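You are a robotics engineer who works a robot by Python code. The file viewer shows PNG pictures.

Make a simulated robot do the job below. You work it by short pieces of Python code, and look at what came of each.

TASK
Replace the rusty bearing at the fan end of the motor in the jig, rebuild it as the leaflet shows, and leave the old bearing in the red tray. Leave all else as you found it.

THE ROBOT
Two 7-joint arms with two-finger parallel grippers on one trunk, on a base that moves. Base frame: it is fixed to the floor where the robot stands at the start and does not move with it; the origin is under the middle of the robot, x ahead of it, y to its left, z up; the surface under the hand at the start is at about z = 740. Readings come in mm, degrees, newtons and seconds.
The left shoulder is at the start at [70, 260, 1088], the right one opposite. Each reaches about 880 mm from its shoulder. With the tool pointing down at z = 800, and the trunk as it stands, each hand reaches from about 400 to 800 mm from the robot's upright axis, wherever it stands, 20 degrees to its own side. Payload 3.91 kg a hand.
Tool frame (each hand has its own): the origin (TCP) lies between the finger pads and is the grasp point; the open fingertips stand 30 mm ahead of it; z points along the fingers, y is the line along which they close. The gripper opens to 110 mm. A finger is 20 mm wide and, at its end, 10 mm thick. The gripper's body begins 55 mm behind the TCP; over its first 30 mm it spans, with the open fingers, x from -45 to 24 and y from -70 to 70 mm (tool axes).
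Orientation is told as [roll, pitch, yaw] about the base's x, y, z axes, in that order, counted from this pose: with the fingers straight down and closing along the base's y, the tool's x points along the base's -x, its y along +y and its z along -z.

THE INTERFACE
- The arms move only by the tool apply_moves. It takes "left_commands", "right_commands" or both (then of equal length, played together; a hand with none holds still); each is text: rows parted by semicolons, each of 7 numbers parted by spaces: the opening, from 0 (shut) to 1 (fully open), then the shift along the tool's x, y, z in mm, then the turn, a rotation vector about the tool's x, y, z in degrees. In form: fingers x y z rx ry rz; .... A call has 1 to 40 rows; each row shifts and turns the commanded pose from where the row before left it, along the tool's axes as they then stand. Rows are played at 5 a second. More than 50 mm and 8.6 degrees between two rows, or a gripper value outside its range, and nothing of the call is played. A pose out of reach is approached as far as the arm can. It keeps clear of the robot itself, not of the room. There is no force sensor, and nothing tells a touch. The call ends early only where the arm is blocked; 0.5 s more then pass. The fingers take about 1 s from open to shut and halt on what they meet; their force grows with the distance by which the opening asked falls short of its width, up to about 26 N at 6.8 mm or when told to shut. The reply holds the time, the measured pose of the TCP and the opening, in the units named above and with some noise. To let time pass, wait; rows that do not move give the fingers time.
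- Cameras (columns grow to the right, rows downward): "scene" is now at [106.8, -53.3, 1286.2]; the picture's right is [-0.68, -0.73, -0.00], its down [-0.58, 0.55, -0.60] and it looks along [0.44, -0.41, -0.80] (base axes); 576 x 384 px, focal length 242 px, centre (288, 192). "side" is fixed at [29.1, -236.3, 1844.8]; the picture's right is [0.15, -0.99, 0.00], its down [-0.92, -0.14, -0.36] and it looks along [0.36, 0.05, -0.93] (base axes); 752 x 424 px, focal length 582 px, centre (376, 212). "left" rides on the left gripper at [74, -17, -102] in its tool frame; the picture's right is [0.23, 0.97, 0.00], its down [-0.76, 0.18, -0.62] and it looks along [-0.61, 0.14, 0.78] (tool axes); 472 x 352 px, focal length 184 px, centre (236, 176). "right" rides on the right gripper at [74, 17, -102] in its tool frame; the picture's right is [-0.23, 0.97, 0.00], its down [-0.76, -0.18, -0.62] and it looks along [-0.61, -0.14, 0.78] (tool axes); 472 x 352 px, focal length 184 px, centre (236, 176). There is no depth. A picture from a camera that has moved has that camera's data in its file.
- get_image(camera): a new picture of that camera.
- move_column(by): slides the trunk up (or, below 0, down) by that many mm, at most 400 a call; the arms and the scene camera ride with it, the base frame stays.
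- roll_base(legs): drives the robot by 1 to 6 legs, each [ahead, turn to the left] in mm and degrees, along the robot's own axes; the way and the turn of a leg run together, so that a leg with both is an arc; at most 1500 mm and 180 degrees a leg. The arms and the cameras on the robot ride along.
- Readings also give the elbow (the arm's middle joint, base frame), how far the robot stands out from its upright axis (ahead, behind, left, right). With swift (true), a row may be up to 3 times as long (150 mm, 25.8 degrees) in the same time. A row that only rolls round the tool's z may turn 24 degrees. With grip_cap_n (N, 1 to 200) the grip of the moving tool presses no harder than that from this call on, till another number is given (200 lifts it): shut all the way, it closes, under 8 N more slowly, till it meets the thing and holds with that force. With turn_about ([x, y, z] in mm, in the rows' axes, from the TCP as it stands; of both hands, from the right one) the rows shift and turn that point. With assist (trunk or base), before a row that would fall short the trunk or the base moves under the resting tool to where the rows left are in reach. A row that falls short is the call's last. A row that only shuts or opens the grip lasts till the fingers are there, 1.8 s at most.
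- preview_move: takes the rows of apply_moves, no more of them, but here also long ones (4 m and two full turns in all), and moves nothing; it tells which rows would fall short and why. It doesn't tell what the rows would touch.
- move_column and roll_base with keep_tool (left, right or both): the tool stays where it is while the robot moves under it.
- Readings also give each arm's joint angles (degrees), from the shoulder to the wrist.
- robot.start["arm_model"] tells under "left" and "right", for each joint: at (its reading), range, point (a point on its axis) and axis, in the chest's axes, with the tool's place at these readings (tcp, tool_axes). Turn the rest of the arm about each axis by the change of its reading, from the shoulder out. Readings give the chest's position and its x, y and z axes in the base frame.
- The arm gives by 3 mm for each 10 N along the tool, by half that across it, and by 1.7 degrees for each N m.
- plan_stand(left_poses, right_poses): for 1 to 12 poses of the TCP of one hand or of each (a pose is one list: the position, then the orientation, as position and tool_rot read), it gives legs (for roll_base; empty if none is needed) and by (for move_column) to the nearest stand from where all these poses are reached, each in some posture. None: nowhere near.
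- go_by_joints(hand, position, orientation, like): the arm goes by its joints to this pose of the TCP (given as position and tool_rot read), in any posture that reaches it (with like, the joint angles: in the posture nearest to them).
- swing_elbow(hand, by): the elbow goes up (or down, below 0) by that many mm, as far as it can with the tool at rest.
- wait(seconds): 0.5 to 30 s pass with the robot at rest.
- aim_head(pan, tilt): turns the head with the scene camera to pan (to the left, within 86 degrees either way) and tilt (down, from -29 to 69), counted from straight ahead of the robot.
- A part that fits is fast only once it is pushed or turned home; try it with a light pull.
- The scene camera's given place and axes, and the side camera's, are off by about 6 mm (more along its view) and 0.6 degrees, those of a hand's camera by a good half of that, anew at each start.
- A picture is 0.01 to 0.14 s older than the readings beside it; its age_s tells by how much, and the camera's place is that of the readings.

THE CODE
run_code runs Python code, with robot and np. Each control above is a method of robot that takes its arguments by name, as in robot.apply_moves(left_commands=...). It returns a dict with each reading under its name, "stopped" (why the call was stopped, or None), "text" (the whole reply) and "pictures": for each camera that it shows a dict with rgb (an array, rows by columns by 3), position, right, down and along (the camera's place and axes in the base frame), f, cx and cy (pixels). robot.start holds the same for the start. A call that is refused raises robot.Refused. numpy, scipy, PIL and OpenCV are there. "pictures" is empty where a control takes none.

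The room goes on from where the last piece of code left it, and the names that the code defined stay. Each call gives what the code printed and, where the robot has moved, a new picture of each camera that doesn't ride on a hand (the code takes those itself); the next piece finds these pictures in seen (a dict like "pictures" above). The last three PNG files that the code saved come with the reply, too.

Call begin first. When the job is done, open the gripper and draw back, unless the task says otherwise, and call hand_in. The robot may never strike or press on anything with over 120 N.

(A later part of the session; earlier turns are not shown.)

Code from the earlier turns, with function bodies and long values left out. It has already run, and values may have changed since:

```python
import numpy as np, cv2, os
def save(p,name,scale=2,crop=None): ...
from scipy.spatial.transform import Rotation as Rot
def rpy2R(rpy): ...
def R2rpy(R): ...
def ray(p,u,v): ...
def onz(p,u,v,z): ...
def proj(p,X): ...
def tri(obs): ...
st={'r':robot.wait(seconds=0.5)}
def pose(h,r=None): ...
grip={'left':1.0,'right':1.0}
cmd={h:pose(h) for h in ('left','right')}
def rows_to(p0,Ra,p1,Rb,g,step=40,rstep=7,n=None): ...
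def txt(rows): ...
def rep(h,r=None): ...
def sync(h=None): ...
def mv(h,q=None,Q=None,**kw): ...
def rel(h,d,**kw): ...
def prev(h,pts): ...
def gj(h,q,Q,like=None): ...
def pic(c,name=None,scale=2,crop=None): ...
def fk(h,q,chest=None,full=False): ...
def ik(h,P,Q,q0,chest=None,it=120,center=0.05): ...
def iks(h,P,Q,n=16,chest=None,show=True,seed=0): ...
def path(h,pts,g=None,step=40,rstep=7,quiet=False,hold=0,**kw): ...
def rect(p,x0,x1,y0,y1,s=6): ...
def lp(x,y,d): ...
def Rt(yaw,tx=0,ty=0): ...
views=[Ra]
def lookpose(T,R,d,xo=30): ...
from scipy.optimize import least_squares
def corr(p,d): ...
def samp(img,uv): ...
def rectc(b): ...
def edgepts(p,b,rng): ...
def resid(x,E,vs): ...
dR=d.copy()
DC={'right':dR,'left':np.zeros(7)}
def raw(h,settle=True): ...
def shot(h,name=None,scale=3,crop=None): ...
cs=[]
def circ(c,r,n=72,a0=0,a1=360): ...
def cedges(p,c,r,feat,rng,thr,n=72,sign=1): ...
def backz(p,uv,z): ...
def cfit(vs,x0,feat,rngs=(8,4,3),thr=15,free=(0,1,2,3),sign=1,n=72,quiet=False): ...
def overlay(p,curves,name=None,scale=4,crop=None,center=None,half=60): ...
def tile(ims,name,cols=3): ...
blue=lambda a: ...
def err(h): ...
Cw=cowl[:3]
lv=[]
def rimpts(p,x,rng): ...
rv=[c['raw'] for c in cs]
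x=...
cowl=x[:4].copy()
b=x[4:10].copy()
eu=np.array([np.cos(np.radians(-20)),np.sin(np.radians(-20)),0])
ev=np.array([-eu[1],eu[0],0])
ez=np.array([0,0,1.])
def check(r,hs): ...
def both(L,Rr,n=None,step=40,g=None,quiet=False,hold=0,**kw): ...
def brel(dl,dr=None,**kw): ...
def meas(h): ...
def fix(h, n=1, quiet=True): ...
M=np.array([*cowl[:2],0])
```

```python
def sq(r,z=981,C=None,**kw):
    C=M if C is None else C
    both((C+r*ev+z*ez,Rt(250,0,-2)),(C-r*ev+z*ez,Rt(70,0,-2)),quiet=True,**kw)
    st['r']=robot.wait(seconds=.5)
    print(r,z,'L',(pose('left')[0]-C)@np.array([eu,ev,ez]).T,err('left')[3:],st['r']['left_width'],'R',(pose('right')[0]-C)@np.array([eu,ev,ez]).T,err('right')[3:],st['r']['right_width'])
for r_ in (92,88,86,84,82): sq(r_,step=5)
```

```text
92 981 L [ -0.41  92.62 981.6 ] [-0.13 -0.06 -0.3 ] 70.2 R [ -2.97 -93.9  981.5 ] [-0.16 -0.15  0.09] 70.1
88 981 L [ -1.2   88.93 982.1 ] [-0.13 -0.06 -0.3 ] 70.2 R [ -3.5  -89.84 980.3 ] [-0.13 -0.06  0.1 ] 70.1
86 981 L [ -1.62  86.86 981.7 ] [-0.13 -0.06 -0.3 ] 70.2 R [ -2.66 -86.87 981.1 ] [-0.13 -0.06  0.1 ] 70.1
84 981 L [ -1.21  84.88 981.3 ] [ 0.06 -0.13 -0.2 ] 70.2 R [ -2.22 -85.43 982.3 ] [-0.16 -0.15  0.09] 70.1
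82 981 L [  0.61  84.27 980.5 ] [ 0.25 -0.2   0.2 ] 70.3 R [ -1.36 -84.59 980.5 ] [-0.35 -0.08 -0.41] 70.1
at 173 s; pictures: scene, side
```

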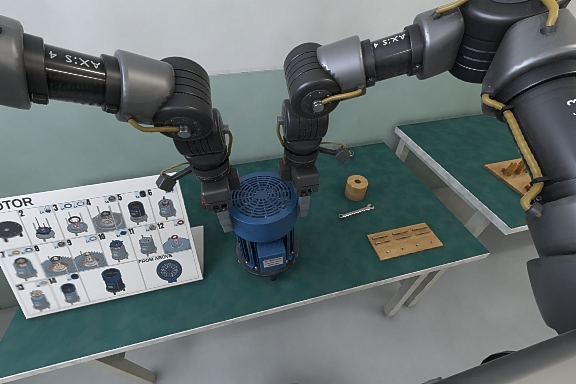

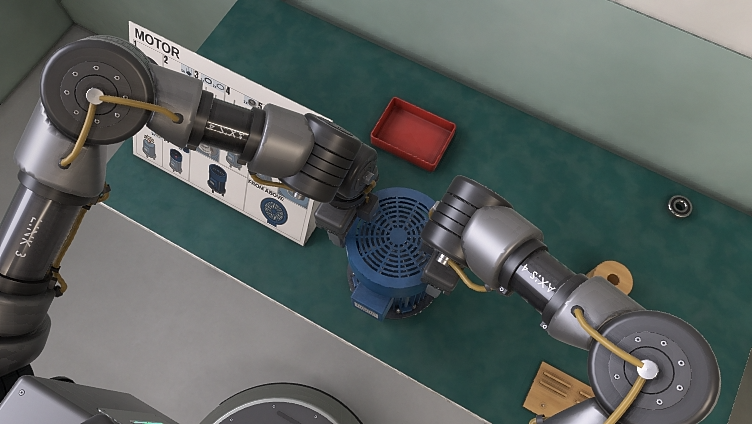

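```python
cmd['left']=(cmd['left'][0]-1.0*eu,cmd['left'][1]);cmd['right']=(cmd['right'][0]-2.5*eu,cmd['right'][1])
sq(80.5);sq(79)
c0_=shot('right');s0_=pic('scene')
sq(79,985,n=3);sq(79,990,n=3)
c1_=shot('right');s1_=pic('scene')
tile([overlay(c,[circ([*cowl[:2],935],83)],center=[*cowl[:2],935],half=90) for c in (c0_,c1_)]+[overlay(c,[],center=[*cowl[:2],935],half=60,scale=6) for c in (s0_,s1_)],'a.png',2)
```

```text
80.5 981 L [ -0.02  83.93 981.1 ] [ 0.66 -0.24 -0.  ] 70.2 R [ -0.07 -84.33 981.2 ] [-0.6   0.11 -0.2 ] 70.1
79 981 L [  0.21  83.59 981.1 ] [ 0.85 -0.31  0.1 ] 70.4 R [ -0.17 -84.05 981.3 ] [-0.94  0.34 -0.3 ] 70.1
79 985 L [  0.53  83.6  981.6 ] [ 0.88 -0.21 -0.  ] 70.8 R [  0.28 -84.42 982.4 ] [-0.9   0.44 -0.2 ] 70.5
79 990 L [  0.31  84.8  988.4 ] [ 0.91 -0.44 -0.1 ] 70.8 R [ -0.15 -83.83 988.7 ] [-0.97  0.25 -0.1 ] 70.5
at 179 s; pictures: scene, side, a.png
```

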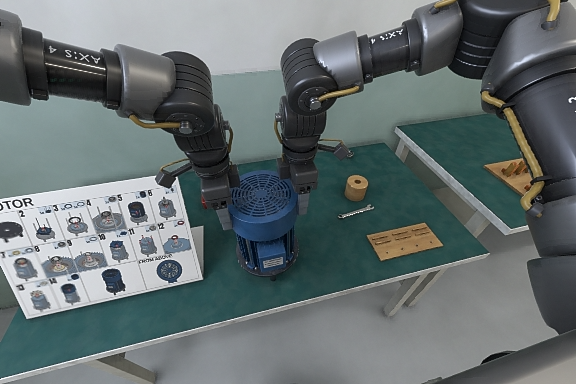

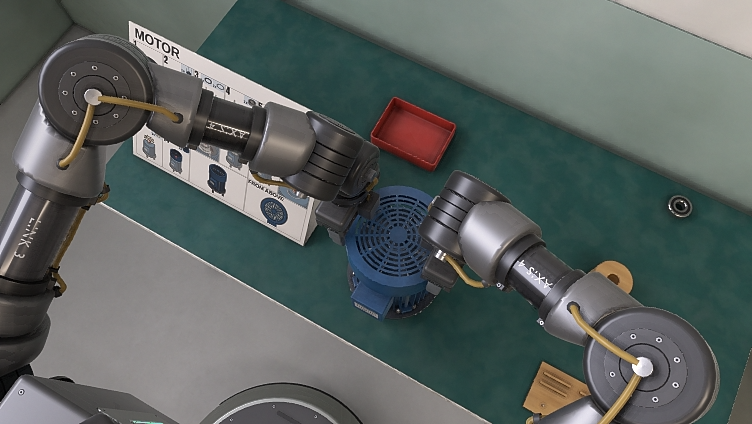

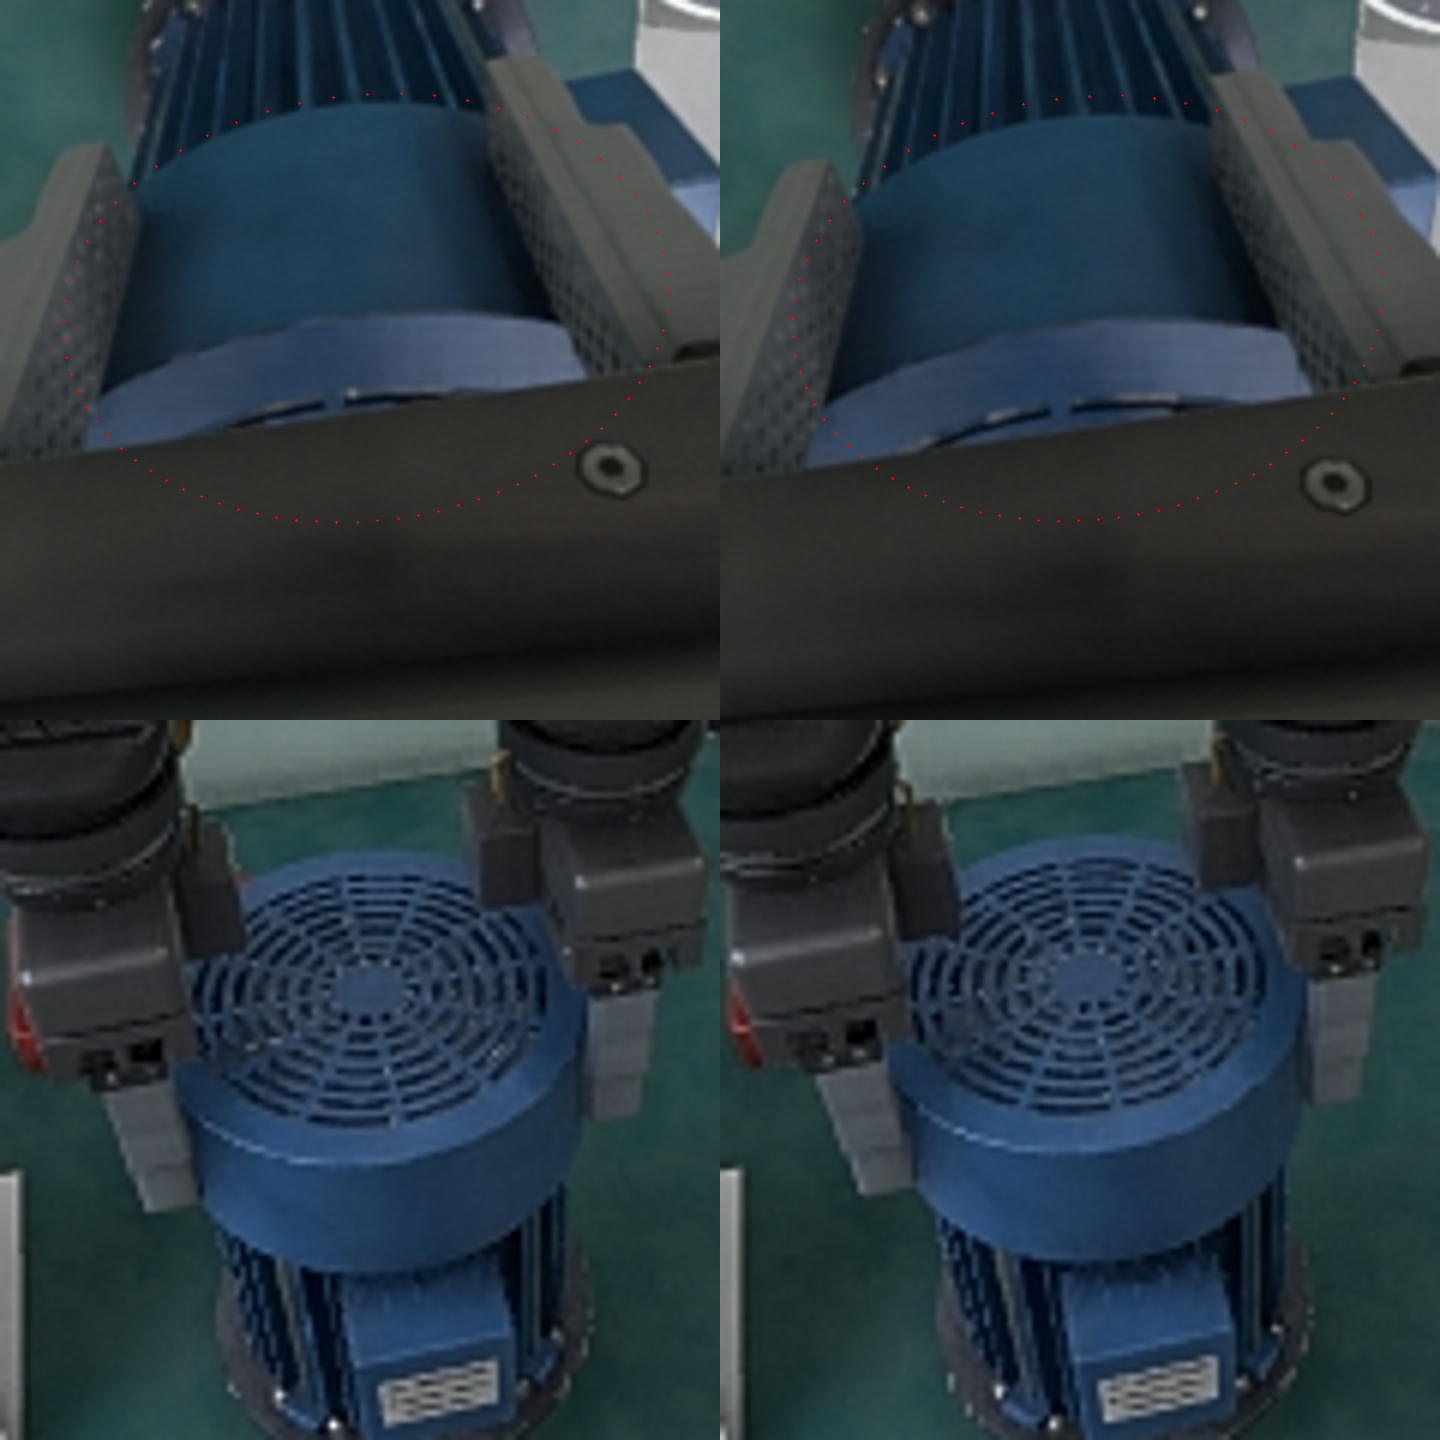

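```python
sq(79,1010,step=5);sq(79,1070,step=10)
rep('left');rep('right')
c1_=shot('right');c2_=shot('left');s1_=pic('scene')
tile([overlay(c,[circ([*cowl[:2],935+88],83)],scale=2) for c in (c1_,c2_)]+[overlay(c,[],center=[*cowl[:2],985],half=60,scale=6) for c in (s1_,)],'a.png',2)
```

```text
79 1010 L [   0.96   83.87 1009.4 ] [ 1.   -0.47  0.  ] 70.8 R [   0.92  -82.38 1009.  ] [-1.2   0.22 -0.1 ] 70.5
79 1070 L [  -0.5    82.91 1069.8 ] [ 0.62 -0.33  0.1 ] 70.8 R [  -0.83  -83.12 1069.9 ] [-0.94  0.34  0.1 ] 70.5
left pos [ 347.8 -147.8 1069.8] rot [   0.1   -1.3 -109.9] w 70.8 j [ 130.    0. -121.   92.  -57.   39.   92.] el [ 285.   95. 1398.] stop None
right pos [ 290.7 -303.7 1069.9] rot [ 0.  -1.  70.1] w 70.5 j [ 126.   17. -115.  101.  -70.   31.   82.] el [  92. -453. 1376.] stop None
at 184 s; pictures: scene, side, a.png
```

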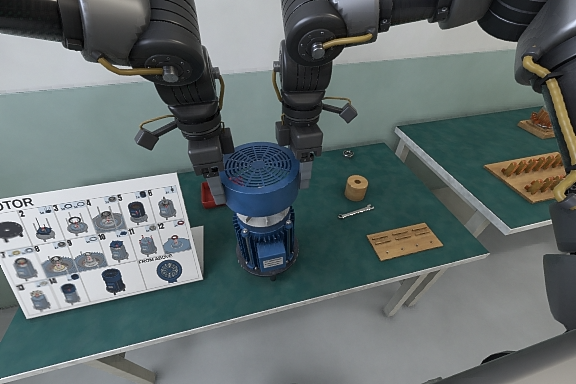

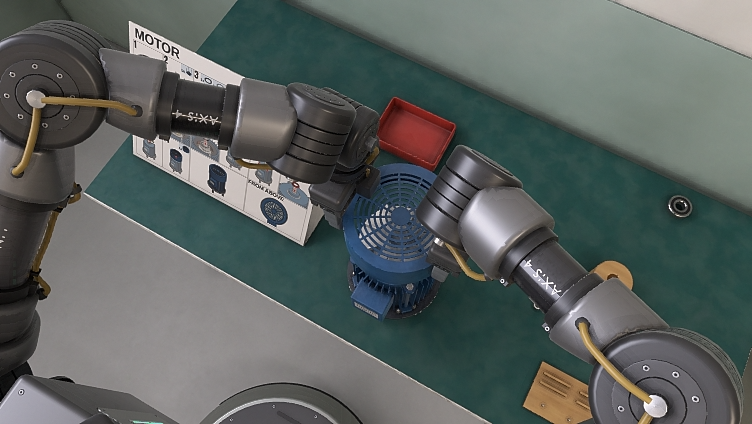

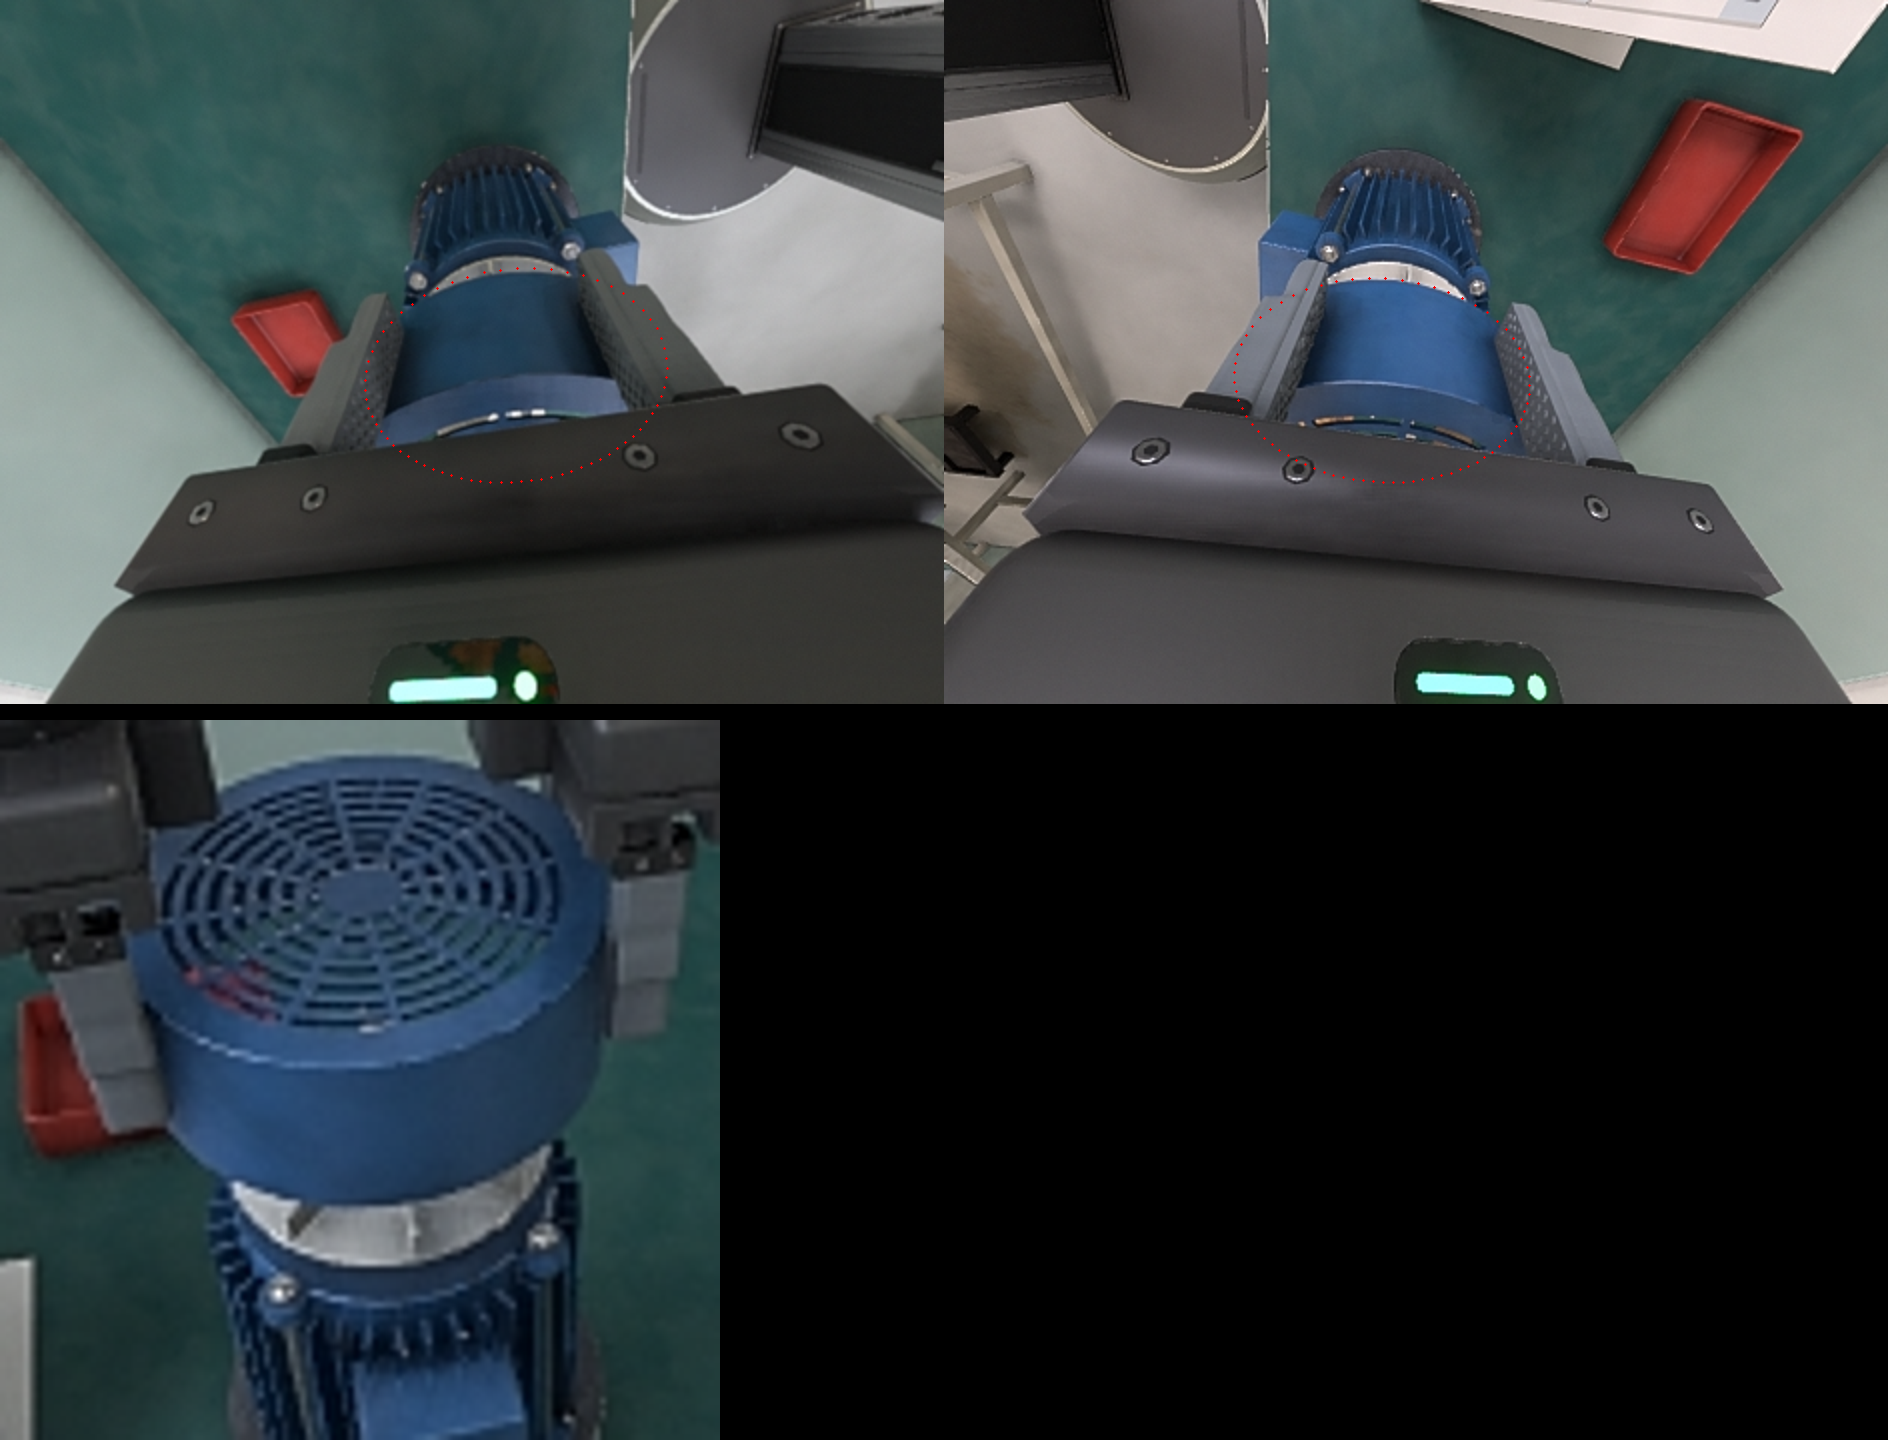

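```python
UV=np.array([eu,ev,ez])
def W(u,v,z=0): return u*eu+v*ev+z*ez
lc=[corr(p,DC['left']) for p in lv]
for uv in [(526.5-472,481-440),(594-472,492-440),(601-472,565-440),(541-472,557-440)]: print('tray',UV@onz(lc[7],*uv,770))
print('motor',UV@cowl[:3],'board',UV@b[:3],'robot',UV@np.array(st['r']['chest position']))
def base(legs=None,by=None):
    c0,C0=np.array(st['r']['chest position']),np.array(st['r']['chest axes']).T
    P0={h:pose(h) for h in cmd}
    st['r']=robot.roll_base(legs=legs) if legs else robot.move_column(by=by)
    if st['r']['stopped']: print('STOPPED',st['r']['stopped'])
    st['r']=robot.wait(seconds=.5)
    c1,C1=np.array(st['r']['chest position']),np.array(st['r']['chest axes']).T
    dy=np.arctan2(C1[1,0],C1[0,0])-np.arctan2(C0[1,0],C0[0,0]);Rz=Rot.from_rotvec([0,0,dy]).as_matrix()
    t=np.mean([pose(h)[0]-Rz@P0[h][0] for h in cmd],0)
    for h in cmd: cmd[h]=(Rz@cmd[h][0]+t,Rz@cmd[h][1])
    print('robot uv',UV@c1,st['r']['robot x, y, heading'],[err(h) for h in cmd])
cowlgrip={h:(cmd[h][0]-M-1070*ez,cmd[h][1]) for h in cmd}
base([[0,-15],[150,0]])
mid=(cmd['left'][0]+cmd['right'][0])/2;T=W(595,-250,1070);print(UV@mid,T)
dl=T-mid;dl[2]=0
rl=rows_to(*cmd['left'],cmd['left'][0]+dl,cmd['left'][1],grip['left'],n=3)+rows_to(cmd['left'][0],cmd['left'][1],cmd['left'][0]-285*ez,cmd['left'][1],grip['left'],n=8)
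rr=rows_to(*cmd['right'],cmd['right'][0]+dl,cmd['right'][1],grip['left'],n=3)+rows_to(cmd['right'][0],cmd['right'][1],cmd['right'][0]-285*ez,cmd['right'][1],grip['left'],n=8)
print(robot.preview_move(left_commands=txt(rl),right_commands=txt(rr))['text'])
for h in cmd:
    print(h,ik(h,cmd[h][0]+dl-285*ez,cmd[h][1],st['r'][h+'_joint angles']))
```

```text
tray [730.33 -64.26 770.  ]
tray [607.87 -76.07 770.  ]
tray [612.01  80.12 770.  ]
tray [749.88  92.7  770.  ]
motor [ 377.87 -102.84  997.6 ] board [ 323.46 -523.79  746.47] robot [-137.34  -50.41 1168.7 ]
robot uv [   5.29  -87.04 1169.  ] [-22.6, -81.9, -34.7] [array([ 1.93,  4.61,  0.45,  0.66, -0.46,  0.16]), array([-3.  , -4.28, -0.95, -0.82,  0.57,  0.06])]
[ 492.37 -270.   1070.35] [ 473.61 -438.43 1070.  ]
every row is in reach
left (array([  84.82,   -0.5 , -110.22,   53.08,  -68.95,    8.84,   55.66]), np.float64(7.681478786093612e-06), np.float64(15.047780161953497), array([ 471.7 , -146.82, 1124.26]))
right (array([  85.2 ,    3.32, -110.07,   57.33,  -68.48,    7.82,   56.64]), np.float64(7.350872357489822e-06), np.float64(15.515307680177585), array([ 201.72, -544.6 , 1126.74]))
at 193 s; pictures: scene, side
```

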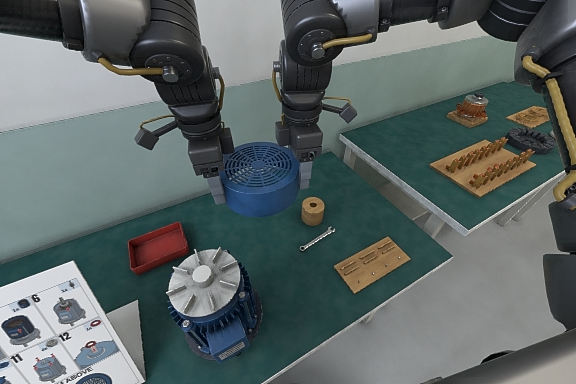

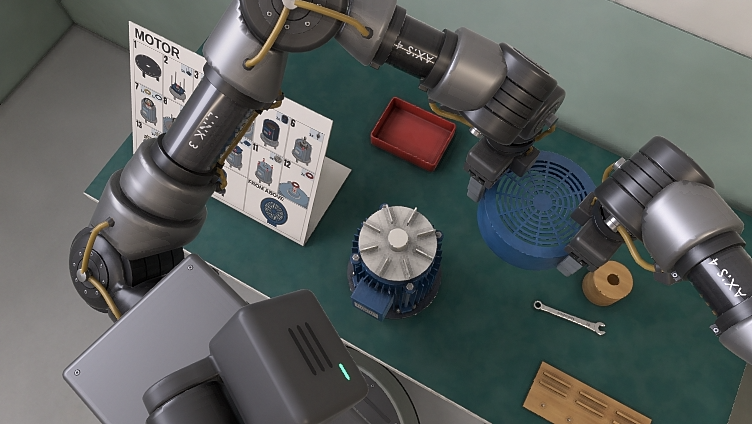

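```python
T=W(600,-245,1070);dl=T-mid;dl[2]=0
brel(dl,step=20)
for dz in (-100,-90,-80):
    brel(dz*ez,step=20);print(UV@np.array(st['r']['left_elbow']))
tile([shot('left')['rgb'],shot('right')['rgb']],'a.png')
```

```text
left [ 526.6 -365.2 1071.6] err [ 1.54  5.33  1.25  0.6  -0.54  0.36] w 70.8
right [ 433.5 -505.3 1070.5] err [-1.48 -4.96  0.15 -0.63  0.68  0.36] w 70.6
left [ 528.  -367.3  970.7] err [ 2.94  3.23  0.35  0.63 -0.68  0.06] w 70.8
right [ 432.3 -504.   968. ] err [-2.68 -3.66 -2.35 -0.68  0.59  0.06] w 70.6
[ 472.24   37.26 1302.9 ]
left [ 527.  -365.9  881.2] err [ 1.94  4.63  0.85  0.71 -0.74 -0.14] w 70.8
right [ 432.7 -504.2  878.3] err [-2.28 -3.86 -2.05 -0.68  0.59  0.06] w 70.6
[ 495.78   29.01 1233.  ]
left [ 528.6 -366.9  800. ] err [ 3.54  3.63 -0.35  0.71 -0.74 -0.14] w 70.9
right [ 433.1 -504.7  799.7] err [-1.88 -4.36 -0.65 -0.76  0.65 -0.14] w 70.6
[ 498.16   20.41 1169.2 ]
at 200 s; pictures: scene, side, a.png
```

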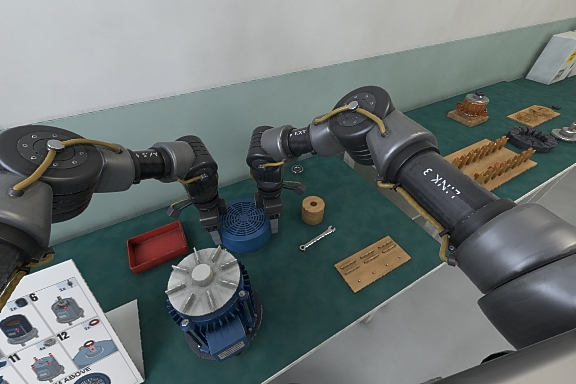

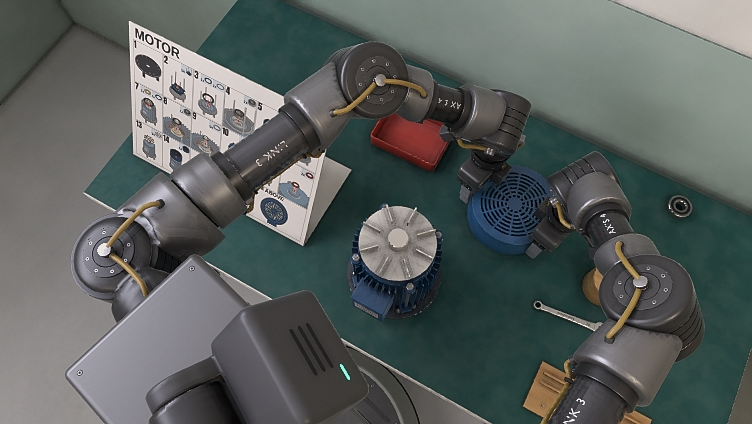

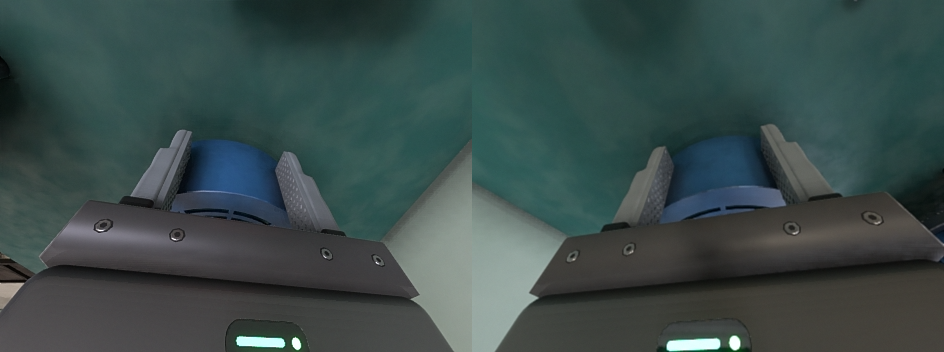

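```python
for dz in (-8,-4,-2,-2): brel(dz*ez,step=4)
cowl_put={h:cmd[h] for h in cmd};cowl_base=(st['r']['chest position'],st['r']['chest axes'])
a=cmd['left'][0]-cmd['right'][0];a[2]=0;a/=np.linalg.norm(a)
brel(8*a,-8*a,n=4);brel(14*a,-14*a,n=2)
brel(270*ez,step=30)
tile([shot('left')['rgb'],shot('right')['rgb']],'a.png')
```

```text
left [ 527.8 -367.4  792.1] err [ 2.74  3.13 -0.25  0.68 -0.6  -0.14] w 70.9
right [ 433.7 -504.6  790.9] err [-1.28 -4.26 -1.45 -0.76  0.65 -0.04] w 70.6
left [ 529.1 -366.3  788.8] err [ 4.04  4.23  0.45  0.77 -0.65  0.16] w 70.9
right [ 431.6 -503.8  788.9] err [-3.38 -3.46  0.55 -0.6   0.54  0.06] w 70.7
left [ 529.1 -366.2  788.5] err [ 4.04  4.33  2.15  0.63 -0.68  0.16] w 70.9
right [ 431.6 -503.8  788.9] err [-3.38 -3.46  2.55 -0.6   0.54  0.06] w 70.7
left [ 528.9 -365.4  789. ] err [ 3.84  5.13  4.65  0.37 -0.87  0.17] w 70.8
right [ 431.5 -503.8  788.6] err [-3.48 -3.46  4.25 -0.66  0.46  0.06] w 70.9
left [ 527.8 -364.   786.3] err [-1.82 -0.04  1.95 -0.11 -0.16 -0.24] w 70.0
right [ 429.4 -506.   783.5] err [-1.02  0.91 -0.85 -0.14 -0.03  0.05] w 70.2
left [ 536.5 -351.3  785.4] err [-1.1   1.16  1.05 -0.11 -0.16 -0.34] w 70.0
right [ 423.  -517.6  784.8] err [ 0.56  0.82  0.45 -0.2  -0.11  0.05] w 70.2
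left [ 539.1 -352.7 1054.1] err [ 1.5  -0.24 -0.25 -0.11 -0.16 -0.24] w 70.0
right [ 423.3 -519.7 1054.4] err [ 0.86 -1.28  0.05 -0.14 -0.03  0.05] w 70.2
at 208 s; pictures: scene, side, a.png
```

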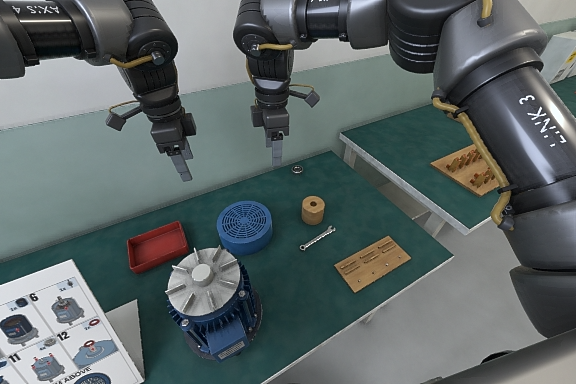

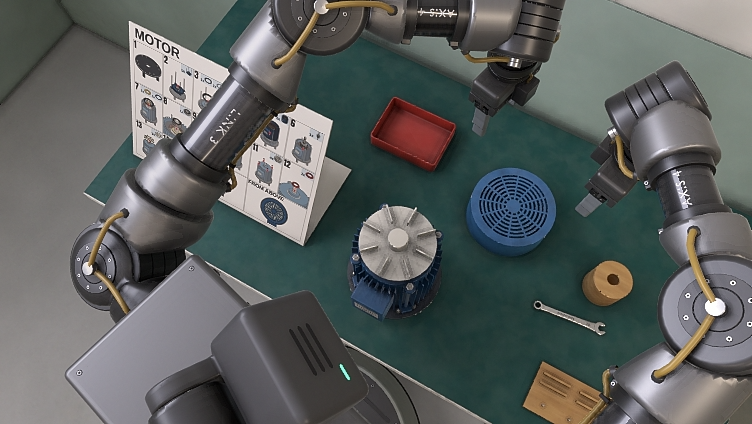

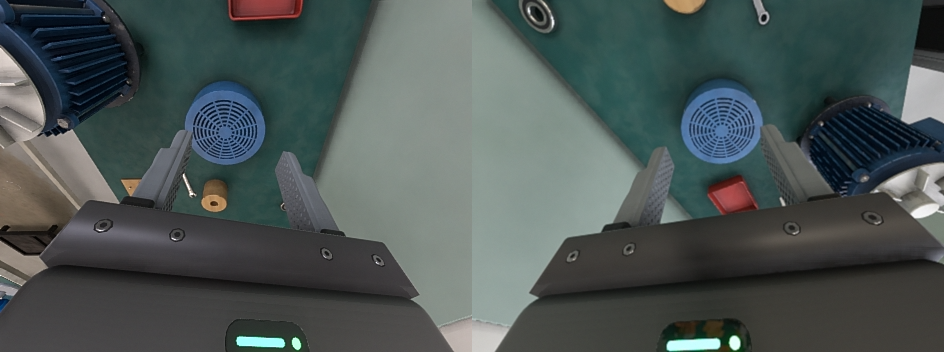

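```python
cowl_views=[shot('left'),shot('right')]
cowl_tab=cfit(cowl_views,[480,-435,803,83],blue,rngs=(4,3),free=(0,1,2))
brel(50*ez,quiet=True)
base([[-150,0],[0,13]])
both((W(400,150,1120),Rt(250)),(W(378,-130,1080),Rt(70)),g=1)
fv=[shot('right')]
for yaw in (160,250):
    R=Rt(yaw);mv('right',lookpose(M+985*ez,R,75,20),R,quiet=True);fv.append(shot('right'))
mv('right',lookpose(M+985*ez,Rt(160),75,20),Rt(160),quiet=True)
tile([overlay(c,[circ(M+985*ez,15)],center=M+975*ez,half=90) for c in fv],'a.png',2)
```

```text
fit [ 478.92 -434.63  802.18   83.  ] n [54, 67] med res 0.6556507193610486
robot uv [-139.16  -50.97 1164.6 ] [-145.0, -1.1, -21.0] [array([ 0.45, -1.65,  0.05,  0.06, -0.13, -0.31]), array([ 0.52,  0.82, -0.05,  0.13,  0.06, -0.01])]
left [ 428.6    3.5 1118.9] err [ 1.42 -0.65 -1.1  -0.06  0.13 -0.4 ] w 110.0
right [ 311.6 -250.5 1079.9] err [ 0.86  0.94 -0.1  -0.13 -0.06  0.  ] w 109.7
at 227 s; pictures: scene, side, a.png
```

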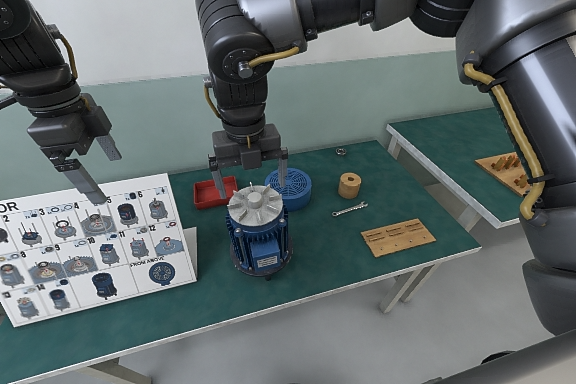

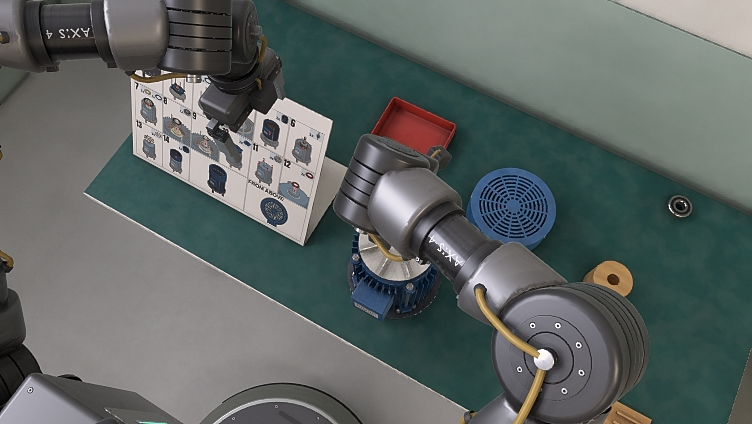

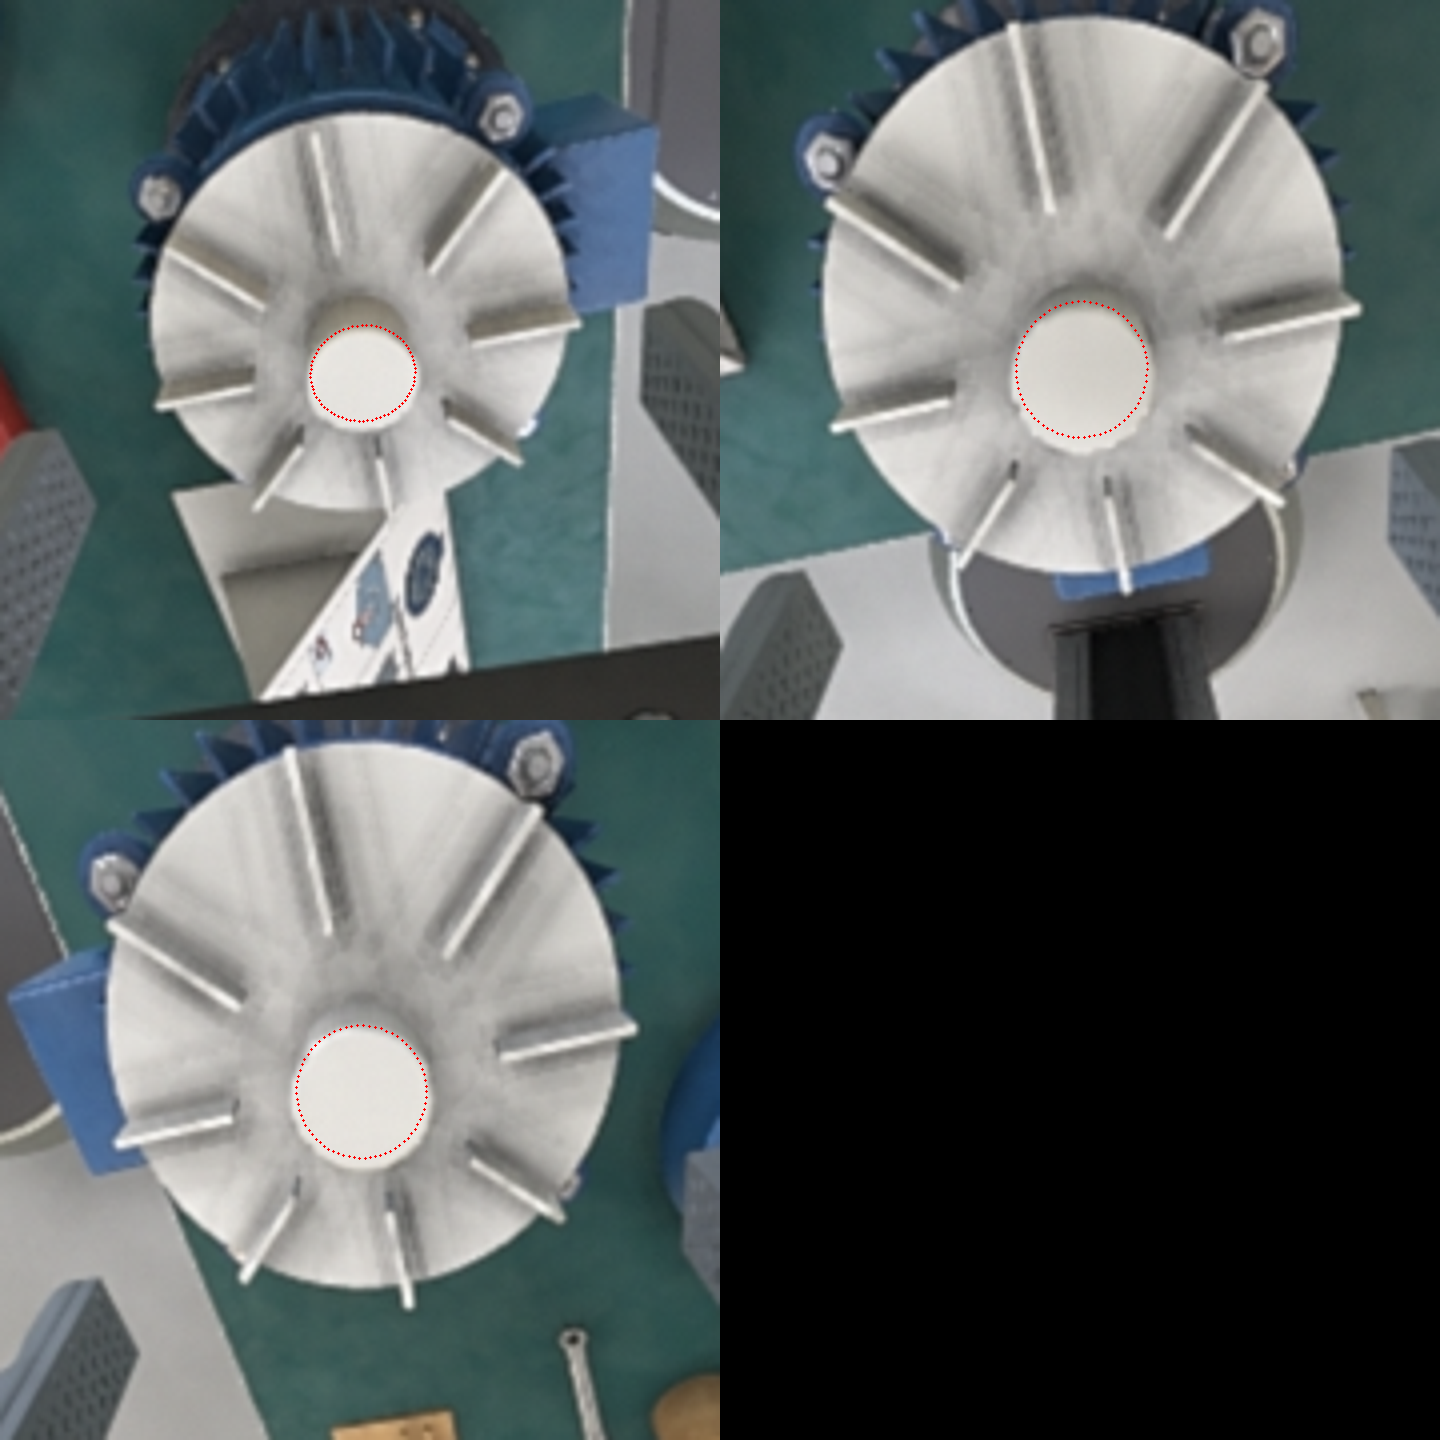

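```python
gray=lambda a:a.mean(-1)
def T2(p,center,half,x,y,scale=4):
    u,v=proj(p,center);return (p,int(u-half)+x/scale,int(v-half)+y/scale)
c_=M+975*ez
fan_disc=cfit(fv,[*M[:2],968,62],lambda a:a[...,0],rngs=(6,4,2),thr=40)
fan_hub=cfit(fv,[*M[:2],990,15.5],gray,rngs=(2.5,2),thr=8)
def pol(X): d=X-M;return np.hypot(d[0],d[1]),np.degrees(np.arctan2(d[1],d[0])),X[2]
# same blade in views 0,1,2
for a,b_,c in [((580,323),(1128-720,592),(117,1143-720)),((158,407),(1014-720,25),(637,1028-720)),((318,135),(1361-720,309),(408,1307-720)),((474,343),(1108-720,490),(232,1119-720)),((252,387),(1050-720,210),(503,1059-720))]:
    X,res=tri([T2(fv[0],c_,90,*a),T2(fv[1],c_,90,*b_),T2(fv[2],c_,90,*c)]);print(np.array(pol(X)),res)
X,res=tri([T2(fv[0],c_,90,156,196),T2(fv[1],c_,90,1259-720,43)]);print(np.array(pol(X)),res)
X,res=tri([T2(fv[2],c_,90,537,766-720),T2(fv[1],c_,90,828-720,162)]);print(np.array(pol(X)),res)
```

```text
fit [ 320.05 -226.33  966.28   63.25] n [61, 53, 65] med res 0.2096521862360845
fit [ 319.88 -225.98  989.76   15.88] n [72, 68, 72] med res 0.2694748123234305
[ 62.62 159.54 980.1 ] [array([0.3, 0.1]), array([-0.4, -0.7]), array([-0.3,  0.6])]
[ 62.63 -20.96 980.55] [array([0.1, 0.3]), array([-0.2, -1.5]), array([-1. ,  0.4])]
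[  62.74 -111.11  981.32] [array([-0. , -0.2]), array([-0.7, -0.3]), array([-0.2,  0.5])]
[ 32.53 160.1  979.  ] [array([-0.2, -0.1]), array([-0. ,  0.3]), array([ 0. , -0.1])]
[ 32.91 -21.43 980.2 ] [array([0.3, 0.3]), array([ 0.2, -1.1]), array([-0.5,  0.1])]
[ 71.3  -66.23 948.71] [array([0.6, 0.2]), array([ 0.4, -1. ])]
[ 70.39  24.24 950.83] [array([-0.4,  0.5]), array([-0.4, -0.4])]
at 227 s; pictures: none, as the robot has not moved
```

```python
M=np.array([319.95,-226.05,0])
FY=136.5
mv('right',M+1045*ez,Rt(FY),g=44/110,quiet=True);fix('right',quiet=False)
mv('right',M+1001*ez,step=10)
def G(h,w,**kw):
    grip[h]=w/110
    check(robot.apply_moves(**{h+'_commands':txt([[grip[h],0,0,0,0,0,0]]*2)},**kw),[h]);st['r']=robot.wait(seconds=.5)
    print(h,'grip',w,'->',st['r'][h+'_width'],'err',err(h))
def steps(h,d,n,wait=True):
    for i in range(n):
        rel(h,d,quiet=True)
        if wait: st['r']=robot.wait(seconds=.5)
        print(cmd[h][0],'err',err(h),'w',st['r'][h+'_width'])
G('right',0)
f0=shot('right')
steps('right',[0,0,2],6)
f1=shot('right')
tile([overlay(c,[circ(M+966.3*ez,63)],center=M+975*ez,half=110,scale=3) for c in (f0,f1)],'a.png',2)
```

```text
right fixed err [ 0.15  1.85  0.6  -0.13 -0.43  0.  ]
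right pos [ 320.6 -224.7 1000.7] rot [ -0.1   0.4 136.5] w 43.6 j [ 118.    3. -113.   93.  -67.   26.   22.] el [ 144. -387. 1325.] stop None
   err [ 0.65  1.35 -0.3 ] [-0.2  -0.36  0.  ]
right grip 0 -> 30.8 err [ 0.45  1.35 -0.6  -0.13 -0.43  0.  ]
[ 319.95 -226.05 1003.  ] err [ 0.25  1.55 -2.5  -0.13 -0.43  0.  ] w 30.8
[ 319.95 -226.05 1005.  ] err [ 0.85  1.25 -4.5  -0.13 -0.29  0.  ] w 30.8
[ 319.95 -226.05 1007.  ] err [-0.25  0.45 -1.4  -0.2  -0.36  0.  ] w 30.8
[ 319.95 -226.05 1009.  ] err [-0.85  2.85  0.2  -0.21 -0.22 -0.  ] w 30.8
[ 319.95 -226.05 1011.  ] err [-0.15  1.65 -0.8  -0.21 -0.22 -0.  ] w 30.8
[ 319.95 -226.05 1013.  ] err [-1.55  1.85 -1.5  -0.21 -0.22 -0.  ] w 30.8
at 240 s; pictures: scene, side, a.png
```

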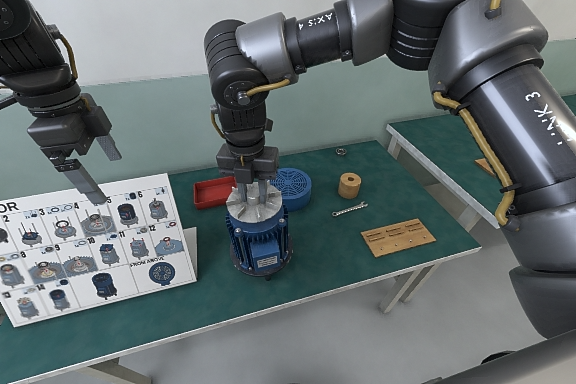

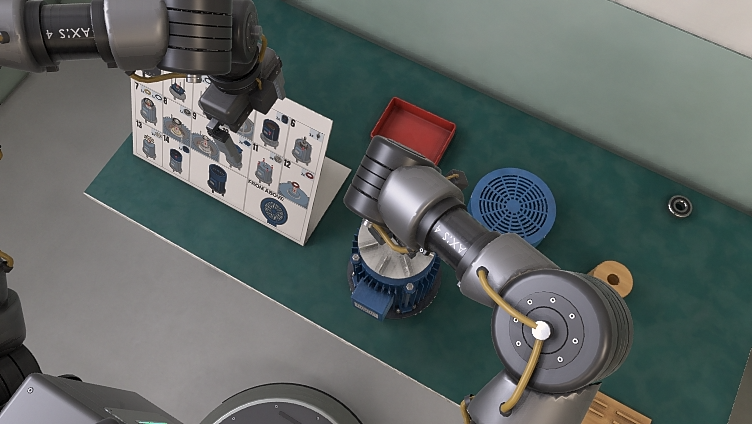

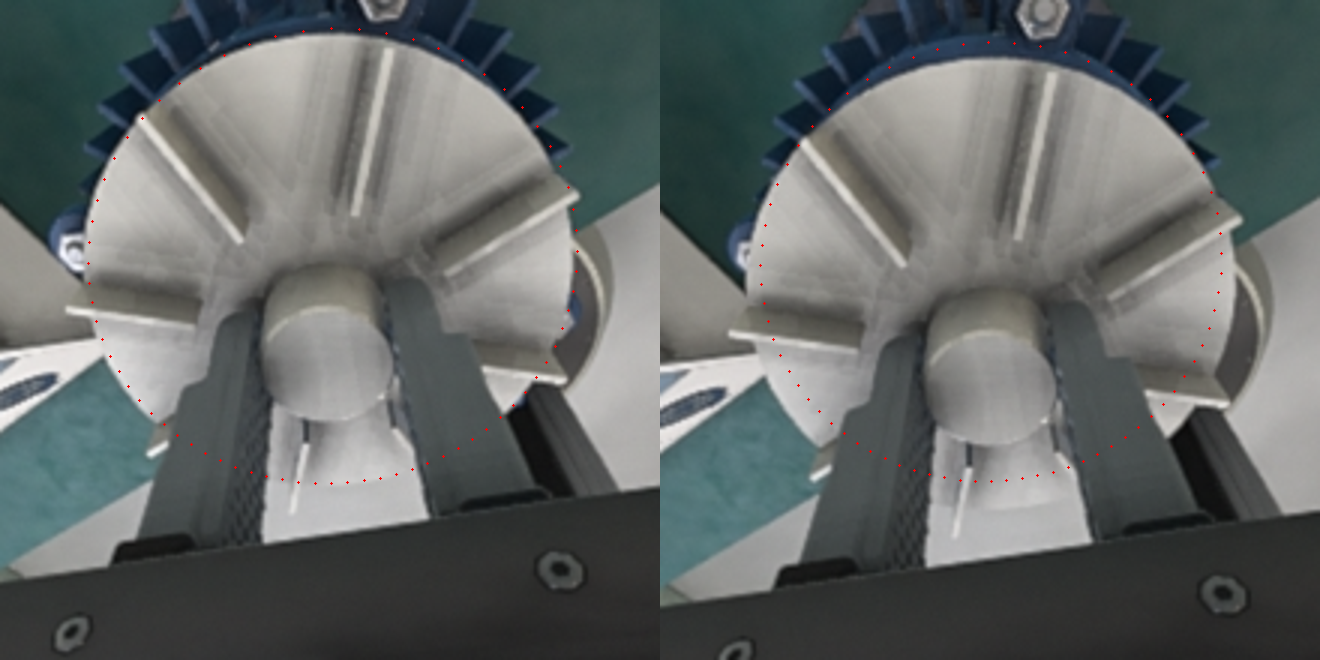

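```python
rel('right',[0,0,20],step=4);rel('right',[0,0,40],step=10)
fan_grip=f0
f1=shot('right')
R=Rt(250,0,-35);
mv('left',M+170*ev+1030*ez,R)
l1=shot('left')
tile([overlay(f1,[],scale=2),overlay(l1,[],scale=2)],'a.png',2)
```

```text
right pos [ 319.  -225.  1034.4] rot [  0.    0.3 136.5] w 30.8 j [ 122.    3. -113.   92.  -67.   30.   21.] el [ 135. -378. 1354.] stop None
   err [-0.95  1.05  1.4 ] [-0.21 -0.22 -0.  ]
right pos [ 318.5 -225.8 1073.1] rot [  0.    0.3 136.5] w 30.8 j [ 126.    3. -112.   90.  -70.   35.   19.] el [ 119. -372. 1376.] stop None
   err [-1.45  0.25  0.1 ] [-0.21 -0.22 -0.  ]
left pos [ 380.2  -65.6 1028.5] rot [   0.4  -34.8 -110.6] w 110.0 j [ 113.   39. -109.  110.  -44.   23.   82.] el [ 364.  314. 1276.] stop None
   err [ 2.11  0.7  -1.5 ] [ 0.07 -0.38 -0.37]
at 245 s; pictures: scene, side, a.png
```

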